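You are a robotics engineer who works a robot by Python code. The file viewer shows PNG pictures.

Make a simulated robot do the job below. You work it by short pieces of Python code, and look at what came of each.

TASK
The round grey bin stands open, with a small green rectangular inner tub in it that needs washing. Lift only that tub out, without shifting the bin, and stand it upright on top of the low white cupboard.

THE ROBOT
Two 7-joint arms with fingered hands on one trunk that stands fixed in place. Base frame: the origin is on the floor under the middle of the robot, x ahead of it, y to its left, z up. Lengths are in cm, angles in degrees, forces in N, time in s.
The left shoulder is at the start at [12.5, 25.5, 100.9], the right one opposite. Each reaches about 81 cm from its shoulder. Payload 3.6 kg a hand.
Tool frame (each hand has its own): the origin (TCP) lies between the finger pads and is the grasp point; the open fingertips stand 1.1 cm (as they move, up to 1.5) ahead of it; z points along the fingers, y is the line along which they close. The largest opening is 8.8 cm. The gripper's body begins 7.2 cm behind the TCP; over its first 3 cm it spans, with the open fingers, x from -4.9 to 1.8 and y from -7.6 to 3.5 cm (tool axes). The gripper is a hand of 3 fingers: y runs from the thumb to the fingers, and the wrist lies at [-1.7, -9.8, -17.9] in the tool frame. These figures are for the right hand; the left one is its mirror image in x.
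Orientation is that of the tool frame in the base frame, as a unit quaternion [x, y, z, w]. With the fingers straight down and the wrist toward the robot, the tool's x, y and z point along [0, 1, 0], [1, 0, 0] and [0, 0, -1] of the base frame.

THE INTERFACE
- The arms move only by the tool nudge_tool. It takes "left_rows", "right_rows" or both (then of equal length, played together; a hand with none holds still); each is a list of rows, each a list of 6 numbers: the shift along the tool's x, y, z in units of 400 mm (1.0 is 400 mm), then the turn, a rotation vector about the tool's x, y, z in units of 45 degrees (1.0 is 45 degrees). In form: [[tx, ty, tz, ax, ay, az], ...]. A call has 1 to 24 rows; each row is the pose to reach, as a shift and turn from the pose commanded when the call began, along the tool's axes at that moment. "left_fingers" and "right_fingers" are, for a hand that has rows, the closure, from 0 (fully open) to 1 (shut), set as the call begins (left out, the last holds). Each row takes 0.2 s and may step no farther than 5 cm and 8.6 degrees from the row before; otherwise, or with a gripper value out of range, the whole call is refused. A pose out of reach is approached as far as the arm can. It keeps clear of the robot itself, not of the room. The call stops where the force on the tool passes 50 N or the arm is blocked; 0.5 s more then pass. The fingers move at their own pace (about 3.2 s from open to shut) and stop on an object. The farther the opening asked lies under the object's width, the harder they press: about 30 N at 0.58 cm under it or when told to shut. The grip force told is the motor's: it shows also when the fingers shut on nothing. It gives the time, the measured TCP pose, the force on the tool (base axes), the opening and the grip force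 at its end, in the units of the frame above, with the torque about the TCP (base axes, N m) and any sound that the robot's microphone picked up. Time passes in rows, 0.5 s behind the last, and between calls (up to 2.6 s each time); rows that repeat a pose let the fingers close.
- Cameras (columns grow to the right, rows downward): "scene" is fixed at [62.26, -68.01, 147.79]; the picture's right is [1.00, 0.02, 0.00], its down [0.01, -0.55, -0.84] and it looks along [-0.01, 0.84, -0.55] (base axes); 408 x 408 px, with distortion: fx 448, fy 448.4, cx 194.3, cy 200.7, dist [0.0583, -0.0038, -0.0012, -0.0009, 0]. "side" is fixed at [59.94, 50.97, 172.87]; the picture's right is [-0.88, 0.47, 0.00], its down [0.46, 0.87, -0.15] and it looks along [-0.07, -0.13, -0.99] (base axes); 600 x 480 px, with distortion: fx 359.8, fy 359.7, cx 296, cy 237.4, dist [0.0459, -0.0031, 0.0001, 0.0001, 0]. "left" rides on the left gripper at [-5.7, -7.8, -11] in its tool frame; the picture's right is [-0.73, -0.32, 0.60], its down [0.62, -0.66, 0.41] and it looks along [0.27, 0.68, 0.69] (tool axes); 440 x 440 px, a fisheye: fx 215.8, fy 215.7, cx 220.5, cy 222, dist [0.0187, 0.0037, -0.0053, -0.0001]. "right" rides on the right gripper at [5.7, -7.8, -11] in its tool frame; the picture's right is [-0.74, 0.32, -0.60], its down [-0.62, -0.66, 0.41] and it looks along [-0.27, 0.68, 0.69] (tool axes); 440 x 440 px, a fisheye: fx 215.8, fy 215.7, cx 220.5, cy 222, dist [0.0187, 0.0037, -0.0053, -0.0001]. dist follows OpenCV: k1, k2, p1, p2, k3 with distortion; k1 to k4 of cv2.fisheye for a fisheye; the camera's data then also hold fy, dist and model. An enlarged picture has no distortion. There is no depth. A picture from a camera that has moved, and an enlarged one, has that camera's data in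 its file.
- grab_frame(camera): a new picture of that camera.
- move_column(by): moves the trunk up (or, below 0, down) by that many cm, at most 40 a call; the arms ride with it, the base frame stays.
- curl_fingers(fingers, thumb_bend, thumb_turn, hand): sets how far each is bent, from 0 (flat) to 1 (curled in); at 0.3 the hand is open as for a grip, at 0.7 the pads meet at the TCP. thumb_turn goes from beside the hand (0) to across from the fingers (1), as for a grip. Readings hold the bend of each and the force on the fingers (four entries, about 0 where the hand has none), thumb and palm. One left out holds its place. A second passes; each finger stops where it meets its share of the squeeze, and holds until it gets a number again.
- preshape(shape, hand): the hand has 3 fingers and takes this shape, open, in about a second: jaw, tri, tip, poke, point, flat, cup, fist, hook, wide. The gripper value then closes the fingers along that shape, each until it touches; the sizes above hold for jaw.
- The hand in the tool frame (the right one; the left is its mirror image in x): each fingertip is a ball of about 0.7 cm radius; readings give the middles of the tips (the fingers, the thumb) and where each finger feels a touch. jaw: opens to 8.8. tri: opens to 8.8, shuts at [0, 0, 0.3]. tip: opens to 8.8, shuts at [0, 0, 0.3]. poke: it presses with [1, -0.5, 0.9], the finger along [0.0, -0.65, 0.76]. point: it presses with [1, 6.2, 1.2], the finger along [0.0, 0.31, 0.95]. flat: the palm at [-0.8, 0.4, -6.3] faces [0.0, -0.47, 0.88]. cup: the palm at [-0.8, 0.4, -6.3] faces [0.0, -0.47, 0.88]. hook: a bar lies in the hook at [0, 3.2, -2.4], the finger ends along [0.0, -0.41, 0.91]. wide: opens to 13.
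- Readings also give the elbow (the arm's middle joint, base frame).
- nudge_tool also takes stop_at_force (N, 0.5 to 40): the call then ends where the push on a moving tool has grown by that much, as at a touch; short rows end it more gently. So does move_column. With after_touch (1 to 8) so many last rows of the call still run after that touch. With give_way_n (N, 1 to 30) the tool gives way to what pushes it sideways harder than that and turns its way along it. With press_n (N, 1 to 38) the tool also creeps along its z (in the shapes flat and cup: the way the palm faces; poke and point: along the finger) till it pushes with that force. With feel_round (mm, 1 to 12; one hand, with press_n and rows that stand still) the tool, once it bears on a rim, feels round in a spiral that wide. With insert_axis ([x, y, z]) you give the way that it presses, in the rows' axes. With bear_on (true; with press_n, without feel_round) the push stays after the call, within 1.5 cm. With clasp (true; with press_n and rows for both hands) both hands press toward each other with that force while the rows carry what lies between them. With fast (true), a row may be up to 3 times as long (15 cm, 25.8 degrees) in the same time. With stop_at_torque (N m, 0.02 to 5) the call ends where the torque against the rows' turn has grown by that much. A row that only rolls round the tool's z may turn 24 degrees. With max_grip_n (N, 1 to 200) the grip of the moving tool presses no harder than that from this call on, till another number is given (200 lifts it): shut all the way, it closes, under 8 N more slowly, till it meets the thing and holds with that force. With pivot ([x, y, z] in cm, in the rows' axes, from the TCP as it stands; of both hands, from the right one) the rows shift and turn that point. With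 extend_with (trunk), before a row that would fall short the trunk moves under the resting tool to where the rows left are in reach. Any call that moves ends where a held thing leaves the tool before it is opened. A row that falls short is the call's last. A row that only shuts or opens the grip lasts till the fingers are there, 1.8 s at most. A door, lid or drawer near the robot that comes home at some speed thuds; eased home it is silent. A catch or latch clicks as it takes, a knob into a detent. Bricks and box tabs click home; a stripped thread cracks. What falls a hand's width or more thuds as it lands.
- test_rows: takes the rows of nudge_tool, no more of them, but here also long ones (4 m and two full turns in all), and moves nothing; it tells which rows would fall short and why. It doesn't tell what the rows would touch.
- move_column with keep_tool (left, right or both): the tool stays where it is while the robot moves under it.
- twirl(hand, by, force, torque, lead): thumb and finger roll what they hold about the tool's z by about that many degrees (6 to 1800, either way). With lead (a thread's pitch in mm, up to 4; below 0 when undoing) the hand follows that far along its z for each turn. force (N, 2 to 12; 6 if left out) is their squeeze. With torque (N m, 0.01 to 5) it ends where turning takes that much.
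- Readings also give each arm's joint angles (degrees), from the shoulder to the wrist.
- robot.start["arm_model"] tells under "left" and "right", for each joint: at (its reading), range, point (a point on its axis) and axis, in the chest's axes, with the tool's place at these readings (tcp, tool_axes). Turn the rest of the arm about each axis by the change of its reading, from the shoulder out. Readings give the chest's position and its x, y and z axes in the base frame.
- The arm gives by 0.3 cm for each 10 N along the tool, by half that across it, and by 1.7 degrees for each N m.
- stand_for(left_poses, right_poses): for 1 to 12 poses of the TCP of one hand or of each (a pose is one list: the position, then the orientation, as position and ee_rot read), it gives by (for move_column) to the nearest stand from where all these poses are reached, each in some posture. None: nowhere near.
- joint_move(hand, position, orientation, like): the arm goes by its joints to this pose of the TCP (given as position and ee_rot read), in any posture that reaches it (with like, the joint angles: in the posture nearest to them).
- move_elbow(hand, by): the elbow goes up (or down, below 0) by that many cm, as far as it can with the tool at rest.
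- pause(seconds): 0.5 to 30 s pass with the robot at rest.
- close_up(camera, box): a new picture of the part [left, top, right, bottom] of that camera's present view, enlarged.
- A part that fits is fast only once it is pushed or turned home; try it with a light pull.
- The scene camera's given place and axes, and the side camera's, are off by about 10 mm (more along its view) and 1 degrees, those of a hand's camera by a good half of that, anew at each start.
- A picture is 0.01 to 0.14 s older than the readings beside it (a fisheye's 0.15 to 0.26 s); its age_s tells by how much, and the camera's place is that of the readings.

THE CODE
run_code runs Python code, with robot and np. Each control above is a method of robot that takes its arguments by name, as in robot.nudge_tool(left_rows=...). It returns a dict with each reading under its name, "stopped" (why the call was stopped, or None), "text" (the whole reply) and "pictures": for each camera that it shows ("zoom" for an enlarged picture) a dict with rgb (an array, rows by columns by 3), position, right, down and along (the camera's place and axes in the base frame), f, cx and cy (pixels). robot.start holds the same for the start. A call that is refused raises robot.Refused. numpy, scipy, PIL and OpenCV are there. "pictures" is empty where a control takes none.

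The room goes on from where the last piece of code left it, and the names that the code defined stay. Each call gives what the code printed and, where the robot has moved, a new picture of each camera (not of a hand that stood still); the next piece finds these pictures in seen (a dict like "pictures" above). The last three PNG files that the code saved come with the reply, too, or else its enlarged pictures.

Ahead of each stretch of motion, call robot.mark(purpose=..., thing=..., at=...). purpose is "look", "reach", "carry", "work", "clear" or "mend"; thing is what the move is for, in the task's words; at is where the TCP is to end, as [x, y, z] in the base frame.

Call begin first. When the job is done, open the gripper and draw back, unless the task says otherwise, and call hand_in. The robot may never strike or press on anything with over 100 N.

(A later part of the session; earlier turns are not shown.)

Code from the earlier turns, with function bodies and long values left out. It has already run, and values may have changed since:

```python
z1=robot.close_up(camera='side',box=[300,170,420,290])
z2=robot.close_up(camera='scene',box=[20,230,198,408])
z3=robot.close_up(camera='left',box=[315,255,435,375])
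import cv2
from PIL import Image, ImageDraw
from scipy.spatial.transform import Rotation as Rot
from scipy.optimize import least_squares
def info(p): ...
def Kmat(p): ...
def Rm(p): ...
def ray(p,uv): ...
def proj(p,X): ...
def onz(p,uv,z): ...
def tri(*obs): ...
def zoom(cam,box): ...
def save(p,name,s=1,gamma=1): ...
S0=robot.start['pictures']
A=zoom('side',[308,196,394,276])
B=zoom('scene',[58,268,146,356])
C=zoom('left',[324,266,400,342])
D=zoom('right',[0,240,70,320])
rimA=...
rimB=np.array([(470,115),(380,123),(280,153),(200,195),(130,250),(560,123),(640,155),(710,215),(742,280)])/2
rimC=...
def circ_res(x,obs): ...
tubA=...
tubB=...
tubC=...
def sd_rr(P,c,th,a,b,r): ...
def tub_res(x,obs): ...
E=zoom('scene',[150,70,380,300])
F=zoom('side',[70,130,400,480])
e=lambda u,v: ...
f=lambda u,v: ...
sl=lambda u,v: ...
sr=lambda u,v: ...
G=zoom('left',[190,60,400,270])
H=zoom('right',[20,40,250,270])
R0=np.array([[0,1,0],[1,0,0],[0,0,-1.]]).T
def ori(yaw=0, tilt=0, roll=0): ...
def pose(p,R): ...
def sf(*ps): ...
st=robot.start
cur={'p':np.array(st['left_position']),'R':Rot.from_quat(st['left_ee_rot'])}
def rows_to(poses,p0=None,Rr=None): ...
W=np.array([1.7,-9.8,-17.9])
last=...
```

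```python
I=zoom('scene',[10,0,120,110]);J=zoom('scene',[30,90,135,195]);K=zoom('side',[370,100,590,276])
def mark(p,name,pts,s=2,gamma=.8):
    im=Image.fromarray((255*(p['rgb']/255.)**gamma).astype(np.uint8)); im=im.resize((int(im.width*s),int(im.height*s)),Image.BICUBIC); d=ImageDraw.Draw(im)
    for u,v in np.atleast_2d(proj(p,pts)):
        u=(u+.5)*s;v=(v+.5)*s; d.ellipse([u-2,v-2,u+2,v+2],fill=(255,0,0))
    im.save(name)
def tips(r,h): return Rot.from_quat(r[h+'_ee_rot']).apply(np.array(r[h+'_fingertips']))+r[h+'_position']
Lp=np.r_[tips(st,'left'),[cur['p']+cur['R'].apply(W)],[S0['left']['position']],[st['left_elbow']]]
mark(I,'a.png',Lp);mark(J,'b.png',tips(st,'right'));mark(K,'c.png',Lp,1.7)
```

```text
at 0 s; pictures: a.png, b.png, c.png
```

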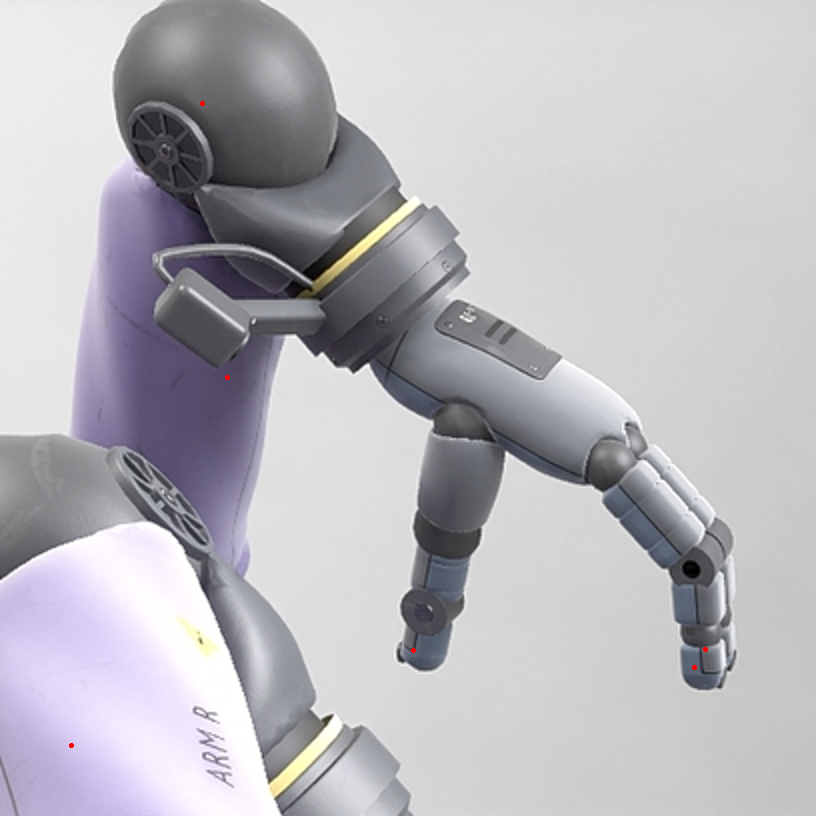

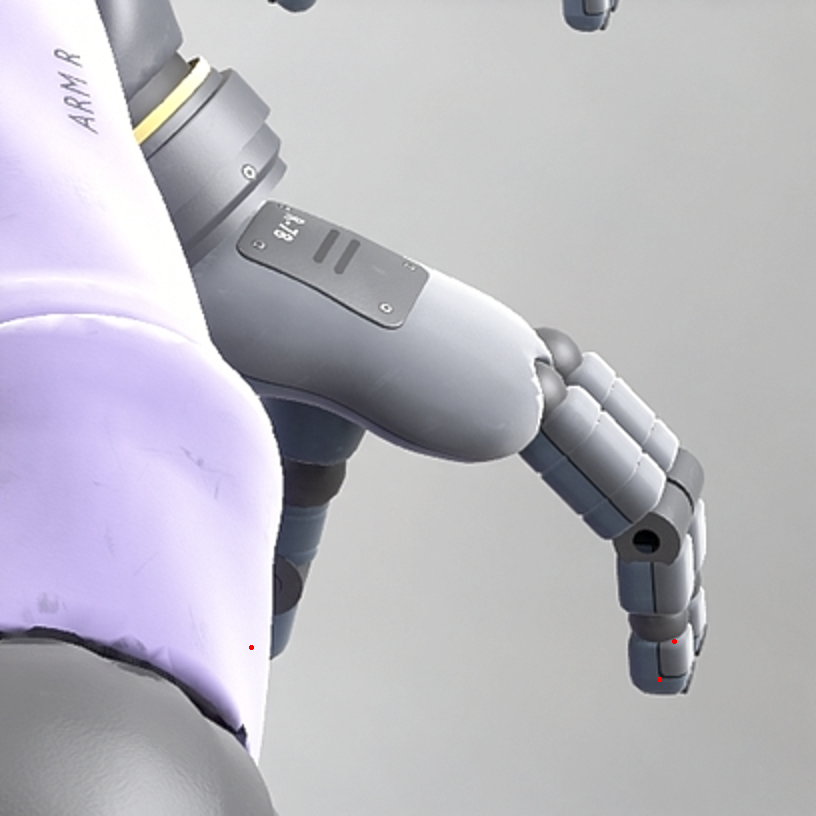

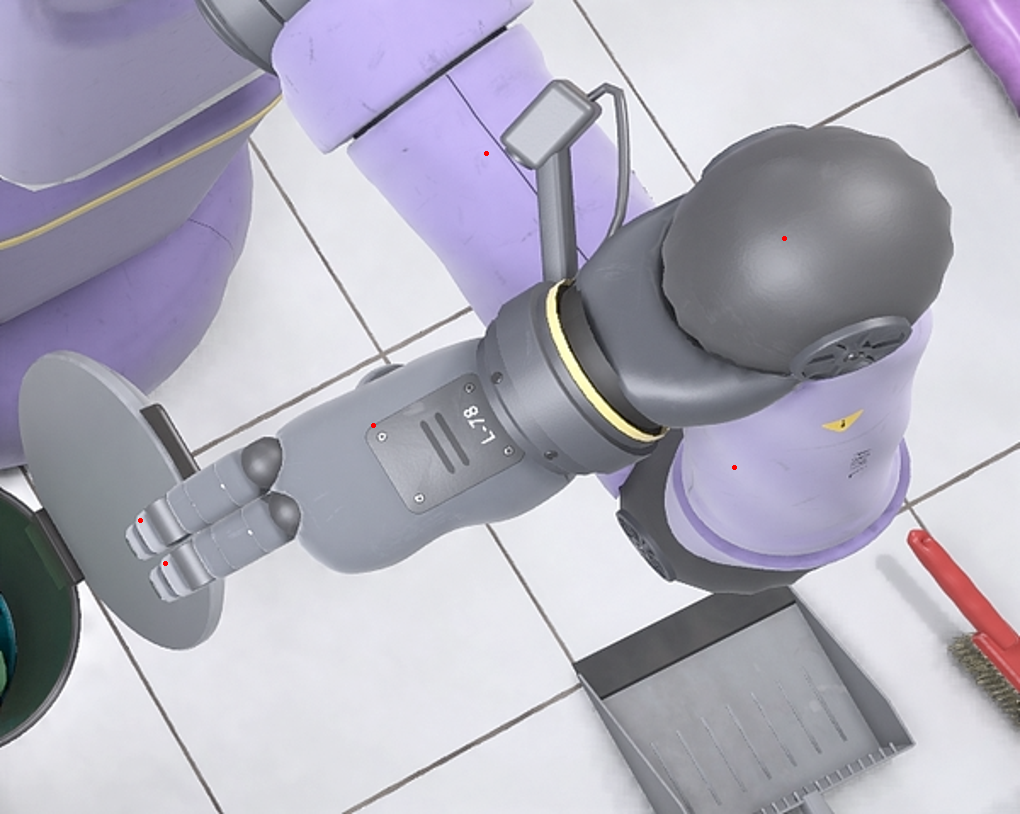

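```python
Z1,Z2,Z3=[z['pictures']['zoom'] for z in (z1,z2,z3)]
for n,ps in dict(side=[Z1,A,F,K,S0['side']],scene=[Z2,B,E,I,J,S0['scene']],left=[Z3,C,G,S0['left']],right=[D,H,S0['right']]).items():
    for p in ps: p['cam']=n
cams=['side','scene','left','right']
def corr(p,x=None):
    x=(CX if x is None else x); i=cams.index(p['cam']); c=x[6*i:6*i+6]
    q=dict(p); M=Rm(p); q['position']=p['position']+c[:3]@M
    M2=Rot.from_rotvec(c[3:],degrees=True).as_matrix()@M
    q['right'],q['down'],q['along']=M2
    return q
o=lambda p,u,v,s=1:(p,((u+.5)/s-.5,(v+.5)/s-.5))
pts={'fn':[o(E,82,708,2),o(F,531,38,1.8),o(G,610,342,2),o(H,677,787,2)],
'bn':[o(E,743,722,2),o(F,173,211,1.8),o(G,288,272,2),o(H,781,638,2)],
'ff':[o(E,126,204,2),o(F,893,730,1.8)],
'gap':[o(E,108,394,2),o(F,703,364,1.8),o(G,187,686,2),o(H,314,514,2)],
'knob':[o(E,388,38,2),o(F,553,764,1.8)],
'sw':[o(E,265,277,2),o(F,646,558,1.8),o(H,307,324,2)],
'h1':[o(E,61,466,2),o(F,713,310,1.8),o(G,270,702,2),o(H,328,606,2),o(Z1,84,336)],
'h2':[o(E,69,412,2),o(F,754,386,1.8),o(G,190,762,2),o(H,212,523,2),o(Z1,150,458)],
'P1':[o(D,737,303,2),o(Z2,305,351)],
'P2':[o(H,219,765,2),o(F,812,492,1.8),o(Z2,326,170),o(Z3,46,76)],
'P3':[o(F,998,391,1.8),o(Z1,541,464),o(Z3,110,189)],
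'P4':[o(F,617,127,1.8),o(G,710,738,2)]}
tl=tips(st,'left');tr=tips(st,'right');wl=cur['p']+cur['R'].apply(W)
known=[(wl,o(I,224,100,2)),(wl,o(K,806,252,1.7)),(tl[0],o(I,701,669,2)),(tl[2],o(I,425,650,2)),(tr[1],o(J,659,665,2)),(tl[0],o(K,146,538,1.7)),(tl[1],o(K,169,581,1.7))]
names=list(pts)
X0=np.array([tri(*pts[n])[0] for n in names])
tubD=np.array([(60,455),(75,415),(130,375),(200,330),(260,296),(320,279),(375,284),(440,315),(510,352),(560,382),(579,408),(72,480),(130,513),(210,550),(290,580),(350,587),(400,576)])/2
rimD=np.array([(0,240),(100,202),(200,177),(330,163),(450,175),(540,209),(600,265),(621,330)])/2
def res(x):
    r=[]
    for i,n in enumerate(cams):
        sg=[.7,.7,1.2,.6,.6,.6] if i<2 else [.4,.4,.6,.35,.35,.35]
        r+=list(x[6*i:6*i+6]/sg)
    X=x[35:].reshape(-1,3)
    def er(p,uv,P,sg=.15):
        q=corr(p,x);return list(np.cross(P-q['position'],ray(q,uv))/sg)
    for n,P in zip(names,X):
        for p,uv in pts[n]: r+=er(p,uv,P)
        if n[0]=='P': r.append(P[2]/.1)
    r+=list((X[:4,2]-X[:4,2].mean())/.15)
    for P,(p,uv) in known: r+=er(p,uv,P,.2)
    r+=list(circ_res(x[24:28],[(corr(p,x),uv-.25) for p,uv in [(A,rimA),(B,rimB),(C,rimC),(D,rimD)]])/.2)
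    r+=list(tub_res(x[28:35],[(corr(p,x),uv-.25) for p,uv in [(A,tubA),(B,tubB),(C,tubC),(D,tubD)]])/.2)
    return np.array(r)
s=least_squares(res,np.r_[np.zeros(24),30,40.6,34,12.4,30,40.6,21.7,0.05,6.6,9,4,X0.ravel()],loss='soft_l1')
CX=s.x[:24];print(CX.reshape(4,6));BIN=s.x[24:28];TUB=s.x[28:35];print('bin',BIN,'tub',TUB,np.degrees(TUB[3]),s.fun.std())
for n,P in zip(names,s.x[35:].reshape(-1,3)): print(n,P)
botA=np.array([(420,262),(370,282),(320,316),(295,345),(295,385),(330,460),(375,535),(410,568),(450,571),(510,545),(560,510),(573,470),(545,400),(500,325),(462,273)])/1.6
botB=np.array([(370,540),(400,530),(470,528),(540,532)])/2
botC=np.array([(370,276),(320,288),(250,328),(212,365),(220,405),(265,465),(310,500),(360,496),(440,460),(500,420),(505,385),(460,330),(410,285)])/2
botD=np.array([(360,329),(300,350),(230,400),(185,445),(200,480),(280,520),(360,547),(420,532),(500,470),(545,420),(510,385),(430,345)])/2
s2=least_squares(tub_res,[30,40,16,0,5,7,3],args=([(corr(p),uv-.25) for p,uv in [(A,botA),(B,botB),(C,botC),(D,botD)]],));print('bottom',s2.x,s2.fun.std())
tealA=np.array([(540,218),(600,270),(645,340),(660,410),(650,490),(610,570),(540,628),(330,213),(260,262),(215,330)])/1.6
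tealC=np.array([(280,209),(210,228),(160,285),(150,340),(350,582),(430,595),(520,578),(578,520),(590,450)])/2
tealD=np.array([(66,520),(85,570),(150,617),(240,635),(440,271),(520,280),(580,305)])/2
s3=least_squares(circ_res,[30,40,16,10],args=([(corr(p),uv-.25) for p,uv in [(A,tealA),(C,tealC),(D,tealD)]],));print('teal',s3.x,s3.fun.std())
print('lid top tab',tri(*[(corr(p),uv) for p,uv in [o(Z1,470,100),o(Z2,57,38),o(Z3,220,148)]]))
print('lid centre',tri(*[(corr(p),uv) for p,uv in [o(Z1,428,152),o(Z2,76,108),o(Z3,212,133)]]))
print('hinge',tri(*[(corr(p),uv) for p,uv in [o(Z1,378,192),o(Z2,105,168),o(Z3,188,118)]]))
```

```text
[[ 0.11 -0.16  0.84 -0.39  0.07  0.37]
 [-0.07  0.71 -0.81 -0.37 -0.13  0.64]
 [-0.14 -0.11  0.07  0.17 -0.26 -0.25]
 [-0.36 -0.39  0.27 -0.08  0.27  0.02]]
bin [29.81 40.09 34.32 12.36] tub [29.72 40.11 22.1   0.    6.47  8.89  4.03] 0.05797423953282343 0.4616326778371088
fn [56.43  7.67 79.69]
bn [98.12  7.54 79.77]
ff [56.36 86.92 79.67]
gap [56.35 47.34 79.67]
knob [ 79.76  68.32 103.73]
sw [69.73 61.24 84.  ]
h1 [52.46 42.64 75.22]
h2 [52.47 51.9  75.22]
P1 [46.5  35.12 -0.  ]
P2 [46.51 74.93 -0.01]
P3 [ 6.19 74.97  0.  ]
P4 [46.77 -4.65  0.01]
bottom [29.8  40.1  17.47  0.    4.88  6.62  2.96] 0.12239021493537569
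teal [29.77 40.1  16.69 10.54] 0.11072221805627969
lid top tab (array([14.97, 39.42, 60.06]), [0.54, 0.04, 0.57])
lid centre (array([15.42, 39.38, 47.4 ]), [0.57, 0.13, 0.67])
hinge (array([17.52, 40.02, 35.12]), [0.1, 0.16, 0.26])
at 0 s; pictures: none, as the robot has not moved
```

```python
AM=st['arm_model']['left']
def chest(r): return np.array(r['chest position']),np.array(r['chest axes']).T
def fk(q,ch):
    Rr=np.eye(3);t=np.zeros(3);P=[]
    for i in range(7):
        p=np.array(AM['point'][i]);a=np.array(AM['axis'][i]);a=a/np.linalg.norm(a)
        P.append(Rr@p+t)
        Ri=Rot.from_rotvec(a*np.radians(q[i]-AM['at'][i])).as_matrix()
        t=Rr@(p-Ri@p)+t;Rr=Rr@Ri
    c,Cm=ch
    return Cm@(Rr@np.array(AM['tcp'])+t)+c,Rot.from_matrix(Cm@Rr@np.array(AM['tool_axes']).T),np.array(P)@Cm.T+c
q0=np.array(st['left_joint angles']);ch0=chest(st)
p,R,P=fk(q0,ch0);print(p,R.as_quat(),P[[1,3,5]])
lo,hi=np.array(AM['range']).T
def ik(p,R,ch,q,elb=None,w=.02):
    def r(x):
        a,b,P=fk(x,ch)
        e=list(a-p)+list((b*R.inv()).as_rotvec(degrees=True)*.3)
        e+=list((P[3]-elb)*w) if elb is not None else list((x-q)*.002)
        return e
    s=least_squares(r,np.clip(q,lo+.01,hi-.01),bounds=(lo,hi));return s.x,np.linalg.norm(s.fun[:6])
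print(robot.test_rows(left_rows=rows_to([([37,50,100],ori())])))
# guess of the chest with the trunk at its lowest
ch1=(np.array([17.3,.25,86.]),Rot.from_euler('y',24,degrees=True).as_matrix())
for el in ([5,50,60],[15,55,65],[22,55,68],[30,50,70],[40,45,68]):
    q,e_=ik(np.array([35.4,40.1,19.8]),ori(),ch1,np.array([20,45,60,60,0,0,0.]),np.array(el));print(q,round(e_,2),fk(q,ch1)[2][3])
# follow straight path w/ least motion
q=q0.copy()
for s_ in np.linspace(0,1,11)[1:]:
    p=cur['p']*(1-s_)+np.array([36,41,62])*s_+np.array([4,4,0])*np.sin(np.pi*s_)
    q,e_=ik(p,ori(),ch0,q);print(p,q,round(e_,2),fk(q,ch0)[2][3])
def ortho(p,z,x0,x1,y0,y1,k=14):
    xs=np.arange(x0,x1,1/k);ys=np.arange(y1,y0,-1/k);XX,YY=np.meshgrid(xs,ys)
    uv=proj(p,np.c_[XX.ravel(),YY.ravel(),np.full(XX.size,z)]).reshape(*XX.shape,2).astype(np.float32)
    im=Image.fromarray(cv2.remap(p['rgb'],uv[...,0],uv[...,1],cv2.INTER_LINEAR));d=ImageDraw.Draw(im)
    for x in range(int(np.ceil(x0/5)*5),x1,5):
        d.text(((x-x0)*k,2),str(x),fill=(255,0,0))
        for y in range(int(np.ceil(y0/5)*5),y1,5):
            u,v=(x-x0)*k,(y1-y)*k;d.ellipse([u-1,v-1,u+1,v+1],fill=(255,0,0));d.text((2,v),str(y),fill=(255,0,0))
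    return im
ortho(corr(F),79.7,50,102,0,92,11).save('a.png')
bowlF=np.array([(530,239),(632,340),(530,443),(429,345),(460,268),(602,268),(600,414),(459,414)])/1.8
bowlE=np.array([(156,352),(280,301),(403,367),(290,421),(200,312),(360,318)])/2
BOWL=least_squares(circ_res,[70,39,88,9],args=([(corr(F),bowlF),(corr(E),bowlE)],)).x
glF=np.array([(453,95),(411,138),(453,177),(495,135)])/1.8; glE=np.array([(203,503),(265,469),(325,508),(262,537)])/2; glH=np.array([(675,606),(722,650),(703,666),(657,622)])/2
GL=least_squares(circ_res,[68,18,89,4],args=([(corr(F),glF),(corr(E),glE),(corr(H),glH)],)).x
print('bowl',BOWL,'glass',GL)
```

```text
[ 31.06  47.79 107.66] [0.71 0.71 0.   0.  ] [[ 12.42  25.55 100.85]
 [  9.39  56.73 100.11]
 [ 21.21  49.46 125.51]]
{'stopped': None, 'text': 'every row is in reach\nleft fingertips at the last pose, as now bent (base frame): [[42.0, 48.9, 99.9], [42.0, 50.9, 99.9], [31.8, 49.9, 100.1]]', 'every row is in reach': '', 'left fingertips at the last pose, as now bent (base frame)': [[42.0, 48.9, 99.9], [42.0, 50.9, 99.9], [31.8, 49.9, 100.1]], 'pictures': {}}
[ -2.63  39.43 -24.98  76.13 -47.    -9.41  91.81] 0.0 [10.1  44.45 61.97]
[ 15.27  52.52 -62.72  76.14 -60.34 -25.89 130.15] 0.0 [17.   48.76 64.43]
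[ 33.78  54.9  -92.95  76.15 -56.32 -36.19 142.41] 0.0 [22.18 49.43 65.4 ]
[  55.99   49.39 -130.62   76.15  -47.82  -48.7   156.76] 0.0 [28.91 47.82 65.81]
[  63.61   43.37 -147.     76.15  -42.24  -54.79  164.48] 0.0 [32.14 45.84 65.6 ]
[ 33.21  48.46 102.83] [ -37.54   73.31  109.31  123.8   100.87 -105.51   18.62] 0.0 [ 6.76 56.22 97.86]
[34.78 48.88 98.3 ] [-39.62  68.02 101.57 127.34  96.37 -96.73  15.82] 0.0 [ 4.64 55.55 96.22]
[36.11 49.07 93.76] [-41.69  63.96  93.57 129.96  91.18 -88.26  13.96] 0.0 [ 2.96 54.85 95.07]
[37.12 48.95 89.22] [-43.69  60.94  85.32 131.94  85.36 -80.08  13.14] 0.0 [ 1.65 54.23 94.27]
[37.77 48.45 84.69] [-45.52  58.79  76.73 133.47  78.79 -72.2   13.5 ] 0.0 [ 0.67 53.7  93.7 ]
[38.02 47.57 80.15] [-46.89  57.37  67.55 134.6   71.16 -64.73  15.16] 0.0 [-0.02 53.27 93.21]
[37.9  46.31 75.61] [-47.19  56.53  57.31 135.2   62.12 -57.98  18.19] 0.0 [-0.39 52.92 92.59]
[37.46 44.73 71.07] [-45.26  55.64  45.49 134.99  51.67 -52.64  22.09] 0.0 [-0.52 52.47 91.4 ]
[36.79 42.93 66.54] [-40.39  53.24  32.43 133.61  40.88 -49.31  24.97] 0.0 [-0.71 51.48 89.14]
[36. 41. 62.] [-34.5   48.42  20.5  130.75  31.36 -47.12  25.22] 0.0 [-1.21 49.56 86.04]
bowl [69.8  38.33 88.4   9.45] glass [67.76 17.4  89.06  4.02]
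at 0 s; pictures: scene, side, a.png
```

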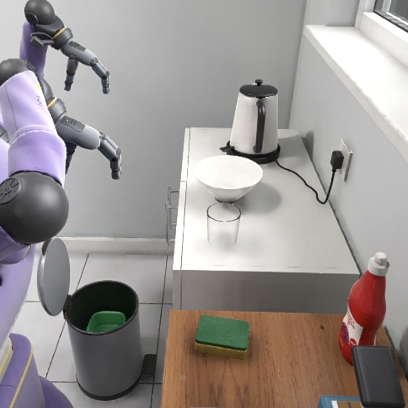

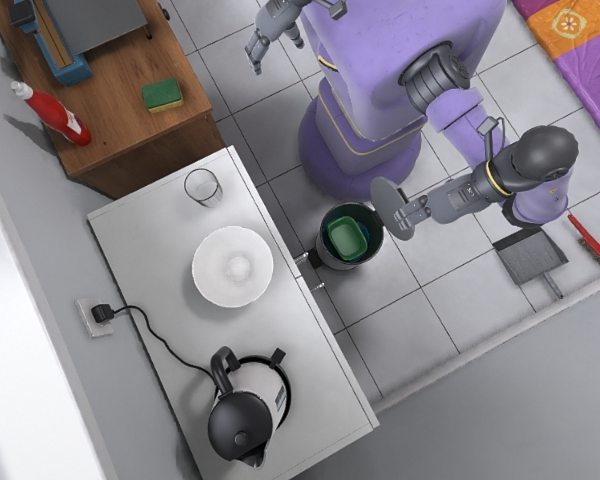

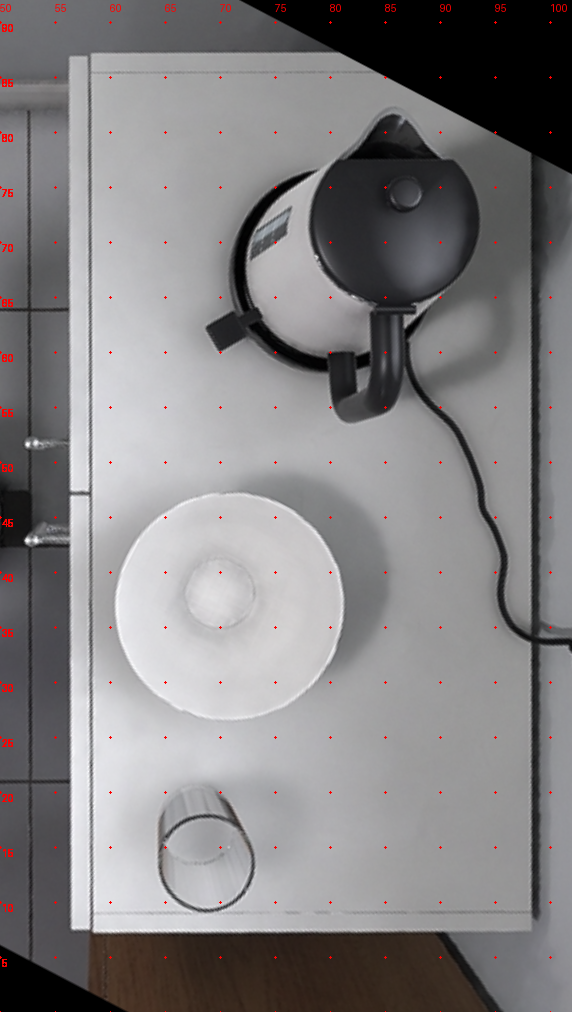

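```python
for zt in (62,57):
  for el in ([15,58,90],[20,55,95],[25,50,100]):
    q1,e_=ik(np.array([36,40.1,zt]),ori(),ch0,np.array([20,70,-80,120,-30,-50,110.]),np.array(el));print('target',zt,q1,round(e_,2),fk(q1,ch0)[2][3])
    for s_ in np.linspace(0,1,9):
        p,R,P=fk(q0+(q1-q0)*s_,ch0);print('   ',p,'elb',P[3],'wr',P[5],'rot',(R*ori().inv()).as_rotvec(degrees=True))
```

```text
target 62 [ 110.86   98.98 -147.    131.85    2.07  -37.13   80.82] 0.0 [ 9.34 56.61 98.12]
    [ 31.06  47.79 107.66] elb [  9.39  56.73 100.11] wr [ 21.21  49.46 125.51] rot [ 0.02 -0.22 -0.02]
    [ 38.85  47.4  103.52] elb [12.   56.86 99.67] wr [ 28.99  48.17 121.43] rot [-1.18  0.26  7.46]
    [45.05 46.8  98.67] elb [14.04 56.82 99.86] wr [ 35.01  45.76 116.46] rot [ 1.53 -0.61 12.89]
    [49.25 46.61 93.34] elb [ 15.22  56.75 100.41] wr [ 38.82  43.51 110.67] rot [ 6.27 -2.73 15.94]
    [51.21 47.04 87.62] elb [ 15.4   56.74 100.98] wr [ 40.29  42.34 104.27] rot [11.07 -5.17 16.45]
    [50.8  47.67 81.44] elb [ 14.64  56.8  101.25] wr [39.47 42.37 97.63] rot [14.11 -6.73 14.63]
    [48.   47.53 74.79] elb [ 13.13  56.87 100.95] wr [36.54 42.98 91.12] rot [13.86 -6.5  10.97]
    [42.95 45.34 67.99] elb [11.22 56.85 99.91] wr [31.92 43.08 85.08] rot [ 9.28 -4.18  6.  ]
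    [36.  40.1 62. ] elb [ 9.34 56.61 98.12] wr [26.23 41.77 79.89] rot [0.01 0.   0.  ]
target 62 [-12.25  98.95 -33.02 131.84 -13.54 -38.85 108.19] 0.0 [ 16.12  56.61 102.59]
    [ 31.06  47.79 107.66] elb [  9.39  56.73 100.11] wr [ 21.21  49.46 125.51] rot [ 0.02 -0.22 -0.02]
    [ 38.65  48.46 103.57] elb [ 11.2   56.85 100.35] wr [ 28.88  48.14 121.54] rot [-0.79  0.55 13.1 ]
    [44.72 49.1  98.27] elb [ 12.8   56.88 100.51] wr [ 34.86  46.29 115.98] rot [ 1.69 -0.97 22.77]
    [49.04 49.37 92.35] elb [ 14.14  56.83 100.64] wr [ 38.75  44.3  109.29] rot [ 5.64 -4.36 27.86]
    [51.49 48.91 86.12] elb [ 15.16  56.76 100.79] wr [ 40.35  42.55 102.06] rot [ 9.22 -8.38 28.02]
    [51.81 47.54 79.69] elb [ 15.86  56.69 101.  ] wr [39.64 41.34 94.93] rot [ 10.92 -11.35  23.78]
    [49.57 45.35 73.17] elb [ 16.24  56.64 101.34] wr [36.8  40.83 88.5 ] rot [  9.91 -11.6   16.5 ]
    [44.35 42.72 66.98] elb [ 16.32  56.62 101.85] wr [32.18 41.02 83.34] rot [ 6.11 -7.97  7.98]
    [36.  40.1 62. ] elb [ 16.12  56.61 102.59] wr [26.22 41.77 79.89] rot [ 0.01 -0.    0.  ]
target 62 [-39.52 117.39 -17.53 131.85 -27.69 -46.52 137.62] 0.0 [ 25.17  53.65 106.26]
    [ 31.06  47.79 107.66] elb [  9.39  56.73 100.11] wr [ 21.21  49.46 125.51] rot [ 0.02 -0.22 -0.02]
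    [ 39.43  48.13 103.59] elb [ 12.09  56.88 101.27] wr [ 30.04  47.06 121.74] rot [ 0.16  1.52 16.01]
    [46.13 48.44 98.19] elb [ 14.65  56.77 102.19] wr [ 36.78  44.09 115.87] rot [ 4.05 -0.73 27.81]
    [50.94 48.34 92.23] elb [ 17.    56.48 102.92] wr [ 40.92  41.19 108.57] rot [ 9.09 -6.18 33.68]
    [53.74 47.42 86.01] elb [ 19.1   56.05 103.52] wr [ 42.27  38.94 100.68] rot [ 12.83 -12.65  33.11]
    [54.16 45.55 79.51] elb [ 20.94  55.53 104.08] wr [40.98 37.77 93.08] rot [ 13.6  -17.27  27.07]
    [51.58 43.13 72.82] elb [ 22.53  54.96 104.68] wr [37.44 37.91 86.65] rot [ 11.04 -17.47  17.76]
    [45.5  41.02 66.57] elb [ 23.93  54.34 105.39] wr [32.28 39.33 82.09] rot [  5.99 -11.75   7.91]
    [36.  40.1 62. ] elb [ 25.17  53.65 106.26] wr [26.22 41.77 79.89] rot [ 0. -0.  0.]
target 57 [-18.    83.35 -24.58 123.55  -9.57 -36.11  91.67] 0.0 [11.93 56.4  95.37]
    [ 31.06  47.79 107.66] elb [  9.39  56.73 100.11] wr [ 21.21  49.46 125.51] rot [ 0.02 -0.22 -0.02]
    [ 38.05  49.49 103.34] elb [10.36 56.79 99.69] wr [ 28.21  49.51 121.27] rot [-1.97  0.44 13.19]
    [43.59 51.29 97.58] elb [11.19 56.81 99.12] wr [ 33.82  49.08 115.42] rot [-0.51 -0.31 23.38]
    [47.44 52.65 91.  ] elb [11.84 56.78 98.45] wr [ 37.64  48.24 108.41] rot [ 2.98 -2.35 29.39]
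    [49.57 53.   84.  ] elb [12.28 56.73 97.72] wr [ 39.4   47.08 100.75] rot [ 6.8  -4.99 30.65]
    [49.87 51.92 76.82] elb [12.5  56.64 96.99] wr [39.01 45.73 93.02] rot [ 9.34 -7.17 27.29]
    [48.03 49.26 69.61] elb [12.5  56.55 96.33] wr [36.52 44.31 85.79] rot [ 9.35 -7.69 20.17]
    [43.55 45.15 62.76] elb [12.3  56.47 95.77] wr [32.14 42.95 79.6 ] rot [ 6.23 -5.52 10.6 ]
    [36.  40.1 57. ] elb [11.93 56.4  95.37] wr [26.22 41.77 74.89] rot [0. 0. 0.]
target 57 [  98.39   84.78 -147.    123.56  -18.39  -38.76  109.  ] 0.0 [16.48 56.47 97.84]
    [ 31.06  47.79 107.66] elb [  9.39  56.73 100.11] wr [ 21.21  49.46 125.51] rot [ 0.02 -0.22 -0.02]
    [ 39.    48.92 102.51] elb [11.42 56.8  98.88] wr [ 29.24  49.47 120.48] rot [-3.98  0.93 13.84]
    [45.52 49.45 96.16] elb [13.4  56.73 97.93] wr [ 35.77  47.99 114.09] rot [-3.31  0.24 24.15]
    [50.23 49.26 89.35] elb [15.13 56.56 97.29] wr [ 40.18  45.6  106.79] rot [ 0.17 -2.55 29.83]
    [52.92 48.37 82.52] elb [16.45 56.38 96.96] wr [42.09 43.11 99.06] rot [ 4.3  -6.57 30.37]
    [53.29 46.8  75.74] elb [17.25 56.25 96.89] wr [41.4  41.26 91.44] rot [  7.22 -10.06  26.14]
    [50.91 44.72 68.96] elb [17.51 56.23 97.05] wr [38.29 40.47 84.5 ] rot [  7.68 -11.02  18.42]
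    [45.23 42.4  62.44] elb [17.23 56.32 97.38] wr [33.08 40.76 78.82] rot [ 5.23 -7.9   9.07]
    [36.  40.1 57. ] elb [16.48 56.47 97.84] wr [26.22 41.77 74.89] rot [ 0. -0.  0.]
target 57 [  98.39   84.77 -147.    123.56  -18.39  -38.77  109.01] 0.01 [16.49 56.47 97.84]
    [ 31.06  47.79 107.66] elb [  9.39  56.73 100.11] wr [ 21.21  49.46 125.51] rot [ 0.02 -0.22 -0.02]
    [ 38.99  48.92 102.51] elb [11.42 56.8  98.88] wr [ 29.23  49.47 120.48] rot [-3.98  0.93 13.84]
    [45.52 49.45 96.16] elb [13.4  56.73 97.93] wr [ 35.77  47.99 114.09] rot [-3.32  0.24 24.16]
    [50.23 49.26 89.35] elb [15.13 56.56 97.29] wr [ 40.18  45.6  106.79] rot [ 0.16 -2.54 29.83]
    [52.91 48.36 82.51] elb [16.45 56.38 96.95] wr [42.09 43.11 99.06] rot [ 4.3  -6.56 30.37]
    [53.29 46.79 75.73] elb [17.26 56.25 96.89] wr [41.4  41.26 91.43] rot [  7.21 -10.05  26.14]
    [50.91 44.71 68.95] elb [17.51 56.23 97.05] wr [38.29 40.47 84.49] rot [  7.68 -11.02  18.42]
    [45.23 42.4  62.44] elb [17.24 56.31 97.38] wr [33.08 40.75 78.82] rot [ 5.23 -7.9   9.07]
    [36.  40.1 57. ] elb [16.49 56.47 97.84] wr [26.23 41.76 74.89] rot [0.01 0.   0.01]
at 0 s; pictures: none, as the robot has not moved
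```

```python
from scipy.interpolate import CubicSpline, make_interp_spline
from scipy.spatial.transform import Slerp
def ease(n,a=.25):
    t=(np.arange(n)+.5)/n; v=np.minimum(1,np.minimum(t,1-t)/a); return np.cumsum(v)/v.sum()
def bez(ctrl,R1=None,n=None,v=3.,p0=None,Ra=None):
    p0=cur['p'] if p0 is None else p0; Ra=cur['R'] if Ra is None else Ra; R1=Ra if R1 is None else R1
    Pn=np.array([p0]+list(ctrl),float);t=np.linspace(0,1,400)[:,None,None];Q=np.repeat(Pn[None],400,0)
    while Q.shape[1]>1: Q=Q[:,:-1]*(1-t)+Q[:,1:]*t
    Q=Q[:,0];L=np.r_[0,np.cumsum(np.linalg.norm(np.diff(Q,axis=0),axis=1))]
    if n is None: n=int(min(24,max(3,np.ceil(max(L[-1]/v,np.degrees((R1*Ra.inv()).magnitude())/7)/.75))))
    sl_=Slerp([0,1],Rot.concatenate([Ra,R1]))
    return [(np.array([np.interp(s*L[-1],L,Q[:,k]) for k in range(3)]),sl_(min(s,1))) for s in ease(n)]
def show(r):
    global last
    last=r
    print('stopped:',r['stopped'])
    print('\n'.join(l for l in r['text'].split('\n') if not l.startswith('right_') or l.startswith(('right_position','right_force'))))
def sync(r): cur['p']=np.array(r['left_position']);cur['R']=Rot.from_quat(r['left_ee_rot'])
def go(poses,**kw):
    r=robot.nudge_tool(left_rows=rows_to(poses),**kw);show(r)
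    if r['stopped'] is None and np.linalg.norm(np.array(r['left_position'])-poses[-1][0])<.5: cur['p'],cur['R']=np.array(poses[-1][0]),poses[-1][1]
    else: sync(r)
    return r
path=bez([[39,51,97],[39,48,84],[36,42,73]],ori(),v=3.5)
t=robot.test_rows(left_rows=rows_to(path))['text'];print(len(path),t)
if t.startswith('every'):
    robot.mark(purpose='reach',thing='green inner tub',at=[35.4,40.1,19.8])
    r=go(path,left_fingers=.5)
```

```text
15 every row is in reach
left fingertips at the last pose, as now bent (base frame): [[41.1, 40.9, 72.9], [41.1, 42.9, 72.9], [30.9, 41.9, 73.1]]
stopped: None
time_s: 4.0
left_position: [35.89, 41.83, 73.24]
left_ee_rot: [0.708, 0.707, -0.002, 0.0]
left_force: [-0.4, 0.1, 0.0]
left_ft_torque: [-0.03, 0.03, 0.01]
left_width: 4.52
left_grasp_force: 0.1
left_shape: jaw
left_bend: [0.5, 0.49, 1.0]
left_finger forces: [0.0, 0.0, 0.1, 0.0, 0.1, 0.0]
left_fingertips: [[-1.0, 2.94, 0.39], [1.07, 2.98, 0.45], [0.04, -2.95, 0.18]]
left_joint angles: [-47.0, 52.6, 49.6, 143.8, 50.9, -58.3, 25.6]
left_elbow: [-1.84, 51.61, 91.15]
right_position: [41.0, 6.45, 105.23]
right_force: [-0.4, 0.2, -0.4]
left joints allow a turn about the tool's z of: [230.0, 0.0]
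trunk travel left (down, up): [-15.5, 60.2]
chest position: [10.92, 0.19, 101.19]
chest axes: [[0.9605, -0.0004, -0.2783], [0.0, 1.0, -0.0014], [0.2783, 0.0013, 0.9605]]
at 4 s; pictures: scene, left, side
```

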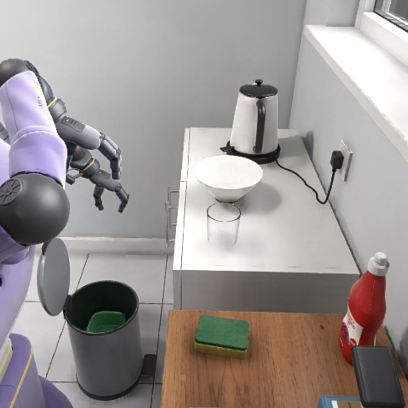

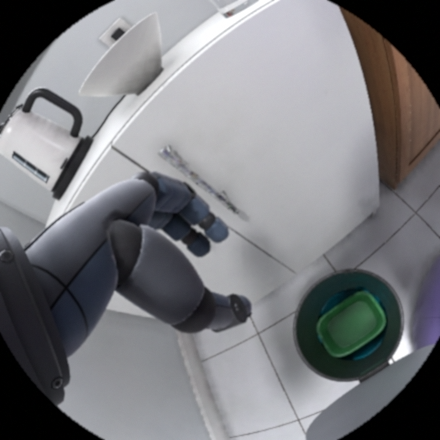

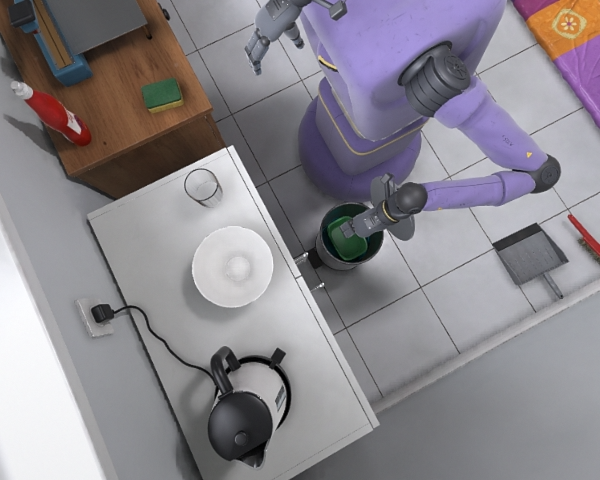

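```python
C2=zoom('left',[285,260,415,390]);C2['cam']='left';save(C2,'a.png',2,.7)
q1=np.array(last['left_joint angles']);chA=chest(last);print(fk(q1,chA)[0],fk(q1,chA)[2][3])
def step(q,p,R,ch):
    for _ in range(6):
        a,b,_P=fk(q,ch);e=np.r_[p-a,(R*b.inv()).as_rotvec()*20]
        if np.linalg.norm(e)<.02:break
        Jm=np.zeros((6,7))
        for i in range(7):
            d=q.copy();d[i]+=.01;a2,b2,_P=fk(d,ch);Jm[:,i]=np.r_[a2-a,(b2*b.inv()).as_rotvec()*20]/.01
        dq=Jm.T@np.linalg.solve(Jm@Jm.T+1e-4*np.eye(6),e)
        q=np.clip(q+dq,lo,hi)
    return q
q=q0.copy()
for p,R in path:q=step(q,p,R,ch0)
print('pinv model',q,'real',q1)
def chs(s): return (chA[0]*(1-s)+ch1[0]*s,Rot.from_euler('y',16.1+8*s,degrees=True).as_matrix())
tgt=np.array([36,40.1,59.])
qq=q1.copy()
for s_ in np.linspace(0,1,8): qq=step(qq,cur['p']*(1-s_)+tgt*s_,ori(),chA)
def null(q,ch):
    a,b,_P=fk(q,ch);Jm=np.zeros((6,7))
    for i in range(7):
        d=q.copy();d[i]+=.01;a2,b2,_P=fk(d,ch);Jm[:,i]=np.r_[a2-a,(b2*b.inv()).as_rotvec()*20]/.01
    return np.linalg.svd(Jm)[2][-1]
prev=np.array([0,1,0,0,0,0,0.]);cands=[]
for k in range(60):
    if k%5==0:
        q=qq.copy()
        for s_ in np.linspace(0,1,6): q=step(q,tgt-[0,0,15.5*s_],ori(),chs(s_))
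        for z in np.linspace(43.5,19.8,10): q=step(q,np.array([35.4,40.1,z]),ori(),ch1)
        tr_=np.array([fk(q1+(qq-q1)*s_,chA)[0] for s_ in np.linspace(0,1,9)])
        print(qq,fk(qq,chA)[2][3],'mid',tr_[4],'\n     end',q,fk(q,ch1)[2][3]);cands.append(qq.copy())
    n=null(qq,chA);n*=np.sign(n@prev);prev=n;qq=step(qq+n*4,tgt,ori(),chA)
```

```text
[35.63 41.8  73.49] [-1.96 51.62 91.28]
pinv model [-52.69  56.7   50.97 142.62  48.81 -53.72  30.16] real [-47.   52.6  49.6 143.8  50.9 -58.3  25.6]
[-32.1   49.71  12.84 127.15  24.65 -43.2   30.37] [-0.25 49.71 85.5 ] mid [36.51 42.1  66.48] 
     end [ -5.93  31.17 -11.24  76.13  12.3   -5.99  20.73] [ 7.9  41.25 60.57]
[-35.44  59.41   9.78 127.15  17.81 -39.31  45.31] [ 2.21 52.6  88.89] mid [37.14 41.53 66.39] 
     end [ -5.55  32.63 -13.47  76.13  -1.29  -5.83  36.35] [ 8.21 41.84 60.82]
[-38.48  68.38   7.22 127.15   9.79 -37.01  60.59] [ 5.1  54.63 91.93] mid [37.71 41.17 66.29] 
     end [ -5.1   34.07 -15.74  76.13 -14.68  -6.06  51.76] [ 8.55 42.41 61.06]
[-41.59  76.95   5.15 127.15   1.22 -36.09  76.02] [ 8.32 55.94 94.68] mid [38.21 40.95 66.17] 
     end [ -4.49  35.72 -18.43  76.14 -27.89  -6.74  67.29] [ 8.98 43.05 61.34]
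[-46.41  85.3    5.03 127.15  -7.26 -36.59  91.15] [11.8  56.6  97.13] mid [38.55 41.02 66.05] 
     end [ -3.68  37.53 -21.51  76.14 -38.83  -7.89  80.83] [ 9.49 43.74 61.65]
[-59.3   88.93  15.77 127.15 -10.79 -37.2   97.6 ] [13.4  56.7  98.11] mid [38.3  42.33 66.3 ] 
     end [ -3.11  38.61 -23.45  76.14 -43.77  -8.73  87.36] [ 9.82 44.15 61.84]
[-73.57  89.43  29.72 127.15 -11.3  -37.31  98.54] [13.65 56.7  98.25] mid [37.89 43.91 66.78] 
     end [ -1.11  41.67 -29.38  76.13 -53.18 -11.5  101.41] [10.89 45.26 62.36]
[-66.    89.2   22.38 127.15 -11.06 -37.26  98.1 ] [13.53 56.7  98.2 ] mid [38.12 43.1  66.53] 
     end [ -1.12  41.65 -29.35  76.13 -53.15 -11.48 101.35] [10.88 45.25 62.36]
[-66.    89.2   22.38 127.15 -11.06 -37.26  98.1 ] [13.53 56.7  98.2 ] mid [38.12 43.1  66.53] 
     end [ -1.12  41.65 -29.35  76.13 -53.15 -11.48 101.35] [10.88 45.25 62.36]
[-66.    89.2   22.38 127.15 -11.06 -37.26  98.1 ] [13.53 56.7  98.2 ] mid [38.12 43.1  66.53] 
     end [ -1.12  41.65 -29.35  76.13 -53.15 -11.48 101.35] [10.88 45.25 62.36]
[-66.    89.2   22.38 127.15 -11.06 -37.26  98.1 ] [13.53 56.7  98.2 ] mid [38.12 43.1  66.53] 
     end [ -1.12  41.65 -29.35  76.13 -53.15 -11.48 101.35] [10.88 45.25 62.36]
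[-66.    89.2   22.38 127.15 -11.06 -37.26  98.1 ] [13.53 56.7  98.2 ] mid [38.12 43.1  66.53] 
     end [ -1.12  41.65 -29.35  76.13 -53.15 -11.48 101.35] [10.88 45.25 62.36]
at 4 s; pictures: a.png
```

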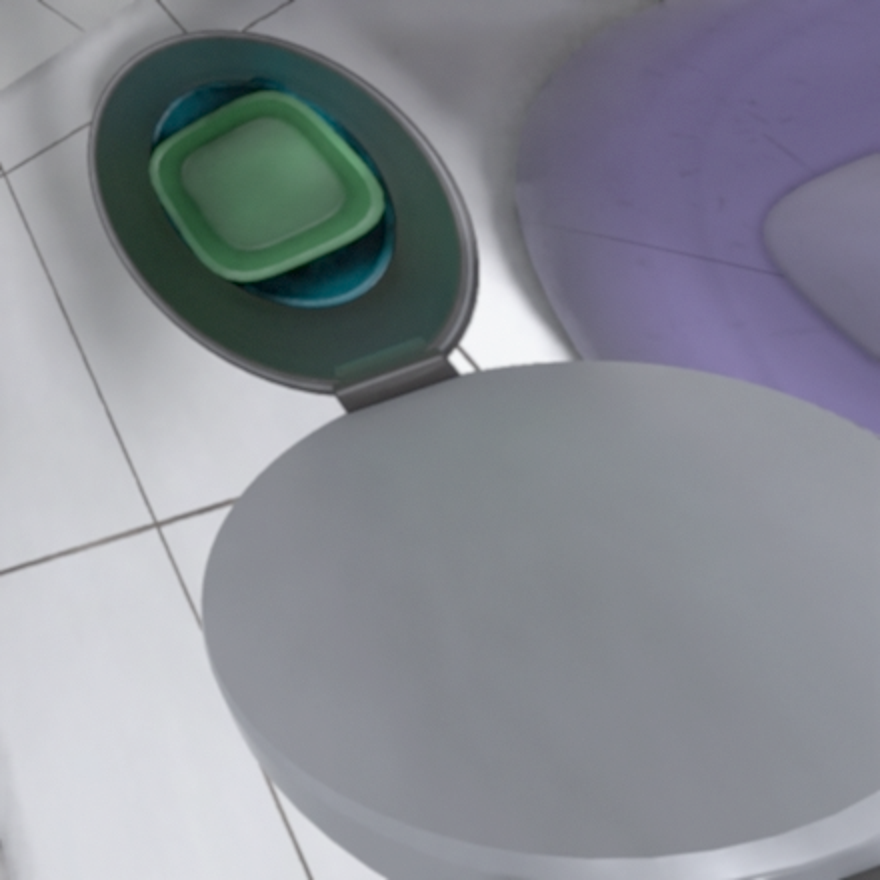

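```python
for el in ([22,55,68],[26,52,68],[30,50,70]):
    q,e_=ik(np.array([35.4,40.1,19.8]),ori(),ch1,np.array([34,55,-93,76,-56,-36,142.]),np.array(el));print('grasp',q,fk(q,ch1)[2][3])
    for z in np.linspace(19.8,41.5,12): q=step(q,np.array([35.4,40.1,z]),ori(),ch1)
    print(' above',q,fk(q,ch1)[2][3]);qab=q.copy()
    for s_ in np.linspace(1,0,6): q=step(q,np.array([35.4,40.1,57-15.5*s_]),ori(),chs(s_))
    print(' trunk up',q,fk(q,chA)[2][3])
    for s_ in np.linspace(0,1,7):
        p,R,P=fk(q1+(q-q1)*s_,chA);print('   1',p,'elb',P[3],'wr',P[5],'rot',(R*ori().inv()).as_rotvec(degrees=True))
    for s_ in np.linspace(0,1,7):
        p,R,P=fk(q1+(qab-q1)*s_,ch1);print('   2',p,'elb',P[3],'wr',P[5],'rot',(R*ori().inv()).as_rotvec(degrees=True))
def rr_pts(c,a,b,r,z,th=0,n=8):
    out=[]
    for k,(sx,sy) in enumerate([(1,1),(-1,1),(-1,-1),(1,-1)]):
        for t in np.linspace(0,np.pi/2,n)+k*np.pi/2: out.append([sx*(a-r)+r*np.cos(t),sy*(b-r)+r*np.sin(t)])
    out+= [[a,0],[-a,0],[0,b],[0,-b]]
    out=np.array(out)@np.array([[np.cos(th),np.sin(th)],[-np.sin(th),np.cos(th)]])+c
    return np.c_[out,np.full(len(out),z)]
def circ(x,n=48): t=np.linspace(0,2*np.pi,n);return np.c_[x[0]+x[3]*np.cos(t),x[1]+x[3]*np.sin(t),np.full(n,x[2])]
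model=np.r_[rr_pts(TUB[:2],*TUB[4:],TUB[2]),circ(BIN)]
C3=zoom('left',[296,268,385,362]);C3['cam']='left';mark(corr(C3),'a.png',model)
```

```text
grasp [ 33.78  54.9  -92.94  76.15 -56.32 -36.19 142.41] [22.18 49.43 65.4 ]
 above [ 41.12  91.32 -92.6  128.48 -34.23 -42.41 116.64] [19.33 56.81 83.31]
 trunk up [ 43.26  87.64 -90.51 124.19 -16.78 -37.68 103.48] [14.39 56.54 97.02]
   1 [35.63 41.8  73.49] elb [-1.96 51.62 91.28] wr [25.82 43.49 91.36] rot [-0.06 -0.1  -0.02]
   1 [39.29 36.57 69.99] elb [ 2.94 52.75 88.62] wr [28.96 40.15 87.28] rot [-6.33 -1.77  0.2 ]
   1 [41.37 32.3  67.02] elb [ 7.65 53.66 87.93] wr [30.9  36.87 83.99] rot [-8.95 -2.44 -0.94]
   1 [41.87 30.26 64.13] elb [11.54 54.48 88.92] wr [31.41 34.95 81.08] rot [-8.54 -2.66 -2.36]
   1 [41.04 31.11 61.28] elb [14.12 55.27 91.15] wr [30.65 35.2  78.42] rot [-6.11 -2.51 -3.13]
   1 [38.96 34.71 58.78] elb [15.1  55.98 94.06] wr [28.76 37.71 76.25] rot [-2.88 -1.72 -2.52]
   1 [35.35 40.04 56.92] elb [14.39 56.54 97.02] wr [25.6  41.74 74.82] rot [-0.08  0.06 -0.  ]
   2 [38.01 41.89 55.25] elb [ 3.2  51.7  78.01] wr [30.73 43.57 74.29] rot [ 0.01  7.74 -0.02]
   2 [41.2  36.91 51.32] elb [ 7.86 52.98 74.93] wr [33.16 39.85 69.91] rot [-4.6   5.63  1.27]
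   2 [42.93 32.96 48.32] elb [12.5 54.  73.9] wr [34.28 36.42 66.53] rot [-6.08  3.69  0.8 ]
   2 [43.13 31.19 45.8 ] elb [16.42 54.9  74.69] wr [33.9  34.59 63.74] rot [-5.29  1.69 -0.44]
   2 [41.98 32.13 43.69] elb [19.08 55.71 76.91] wr [32.26 35.09 61.45] rot [-3.3  -0.02 -1.56]
   2 [39.5  35.48 42.19] elb [20.11 56.39 80.  ] wr [29.54 37.8  59.92] rot [-1.17 -0.77 -1.69]
   2 [35.4 40.1 41.5] elb [19.33 56.81 83.31] wr [25.62 41.77 59.4 ] rot [ 0. -0.  0.]
grasp [  45.46   53.39 -111.94   76.15  -52.6   -42.34  149.34] [25.46 49.   65.72]
 above [  60.49   91.43 -111.7   128.48  -33.97  -42.13  116.02] [19.1  56.81 83.25]
 trunk up [  62.24   87.5  -109.97  124.19  -17.46  -37.94  104.84] [14.76 56.54 97.21]
   1 [35.63 41.8  73.49] elb [-1.96 51.62 91.28] wr [25.82 43.49 91.36] rot [-0.06 -0.1  -0.02]
   1 [39.73 35.38 69.95] elb [ 3.57 52.66 87.97] wr [29.34 39.52 87.08] rot [-7.62 -2.11 -0.76]
   1 [41.94 30.27 67.13] elb [ 8.95 53.51 87.19] wr [31.5  35.66 83.88] rot [-10.49  -2.8   -3.01]
   1 [42.36 28.13 64.28] elb [13.23 54.32 88.51] wr [32.02 33.59 81.06] rot [-9.54 -2.9  -5.06]
   1 [41.46 29.64 61.37] elb [15.77 55.15 91.2 ] wr [31.18 34.23 78.46] rot [-6.28 -2.63 -5.67]
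   1 [39.28 34.21 58.85] elb [16.26 55.94 94.41] wr [29.12 37.36 76.33] rot [-2.51 -1.77 -4.05]
   1 [35.35 40.04 56.92] elb [14.76 56.54 97.21] wr [25.6  41.74 74.82] rot [-0.08  0.06 -0.  ]
   2 [38.01 41.89 55.25] elb [ 3.2  51.7  78.01] wr [30.73 43.57 74.29] rot [ 0.01  7.74 -0.02]
   2 [41.67 35.73 51.27] elb [ 8.41 52.91 74.21] wr [33.53 39.25 69.71] rot [-5.88  5.16  0.12]
   2 [43.58 30.99 48.42] elb [13.67 53.88 73.04] wr [34.87 35.32 66.42] rot [-7.63  3.15 -1.58]
   2 [43.74 29.23 45.97] elb [17.95 54.77 74.13] wr [34.54 33.45 63.75] rot [-6.3   1.25 -3.52]
   2 [42.51 30.9  43.83] elb [20.48 55.64 76.82] wr [32.85 34.41 61.53] rot [-3.45 -0.28 -4.47]
   2 [39.88 35.18 42.32] elb [20.87 56.38 80.19] wr [29.96 37.69 60.04] rot [-0.77 -0.85 -3.48]
   2 [35.4 40.1 41.5] elb [19.1  56.81 83.25] wr [25.62 41.77 59.4 ] rot [-0. -0.  0.]
grasp [  55.99   49.39 -130.62   76.15  -47.82  -48.7   156.76] [28.91 47.82 65.81]
 above [  83.1    91.85 -133.87  128.48  -33.55  -41.68  115.  ] [18.72 56.8  83.15]
 trunk up [  84.21   86.83 -132.7   124.19  -18.49  -38.36  106.92] [15.35 56.52 97.5 ]
   1 [35.63 41.8  73.49] elb [-1.96 51.62 91.28] wr [25.82 43.49 91.36] rot [-0.06 -0.1  -0.02]
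   1 [40.21 33.99 69.93] elb [ 4.32 52.54 87.22] wr [29.78 38.76 86.87] rot [-9.11 -2.48 -1.85]
   1 [42.48 27.93 67.31] elb [10.52 53.29 86.44] wr [32.13 34.22 83.8 ] rot [-12.13  -3.14  -5.41]
   1 [42.77 25.84 64.47] elb [15.25 54.08 88.25] wr [32.62 32.06 81.1 ] rot [-10.33  -3.1   -8.16]
   1 [41.82 28.29 61.47] elb [17.68 54.98 91.55] wr [31.7  33.26 78.54] rot [-5.99 -2.72 -8.43]
   1 [39.57 33.97 58.96] elb [17.58 55.87 95.05] wr [29.48 37.14 76.47] rot [-1.75 -1.8  -5.57]
   1 [35.35 40.04 56.92] elb [15.35 56.52 97.5 ] wr [25.6  41.74 74.82] rot [-0.08  0.06 -0.  ]
   2 [38.01 41.89 55.25] elb [ 3.2  51.7  78.01] wr [30.73 43.57 74.29] rot [ 0.01  7.74 -0.02]
   2 [42.24 34.34 51.28] elb [ 9.13 52.84 73.42] wr [33.98 38.53 69.53] rot [-7.26  4.61 -1.38]
   2 [44.29 28.82 48.67] elb [15.17 53.76 72.25] wr [35.56 34.06 66.42] rot [-9.01  2.49 -4.66]
   2 [44.37 27.35 46.28] elb [19.81 54.68 73.9 ] wr [35.25 32.33 63.9 ] rot [-6.7   0.72 -7.4 ]
   2 [43.1  30.14 44.11] elb [22.06 55.62 77.21] wr [33.52 33.98 61.78] rot [-2.68 -0.58 -7.91]
   2 [40.29 35.44 42.6 ] elb [21.56 56.42 80.77] wr [30.41 37.91 60.35] rot [ 0.39 -0.93 -5.37]
   2 [35.4 40.1 41.5] elb [18.72 56.8  83.15] wr [25.62 41.77 59.4 ] rot [-0. -0. -0.]
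at 4 s; pictures: a.png
```

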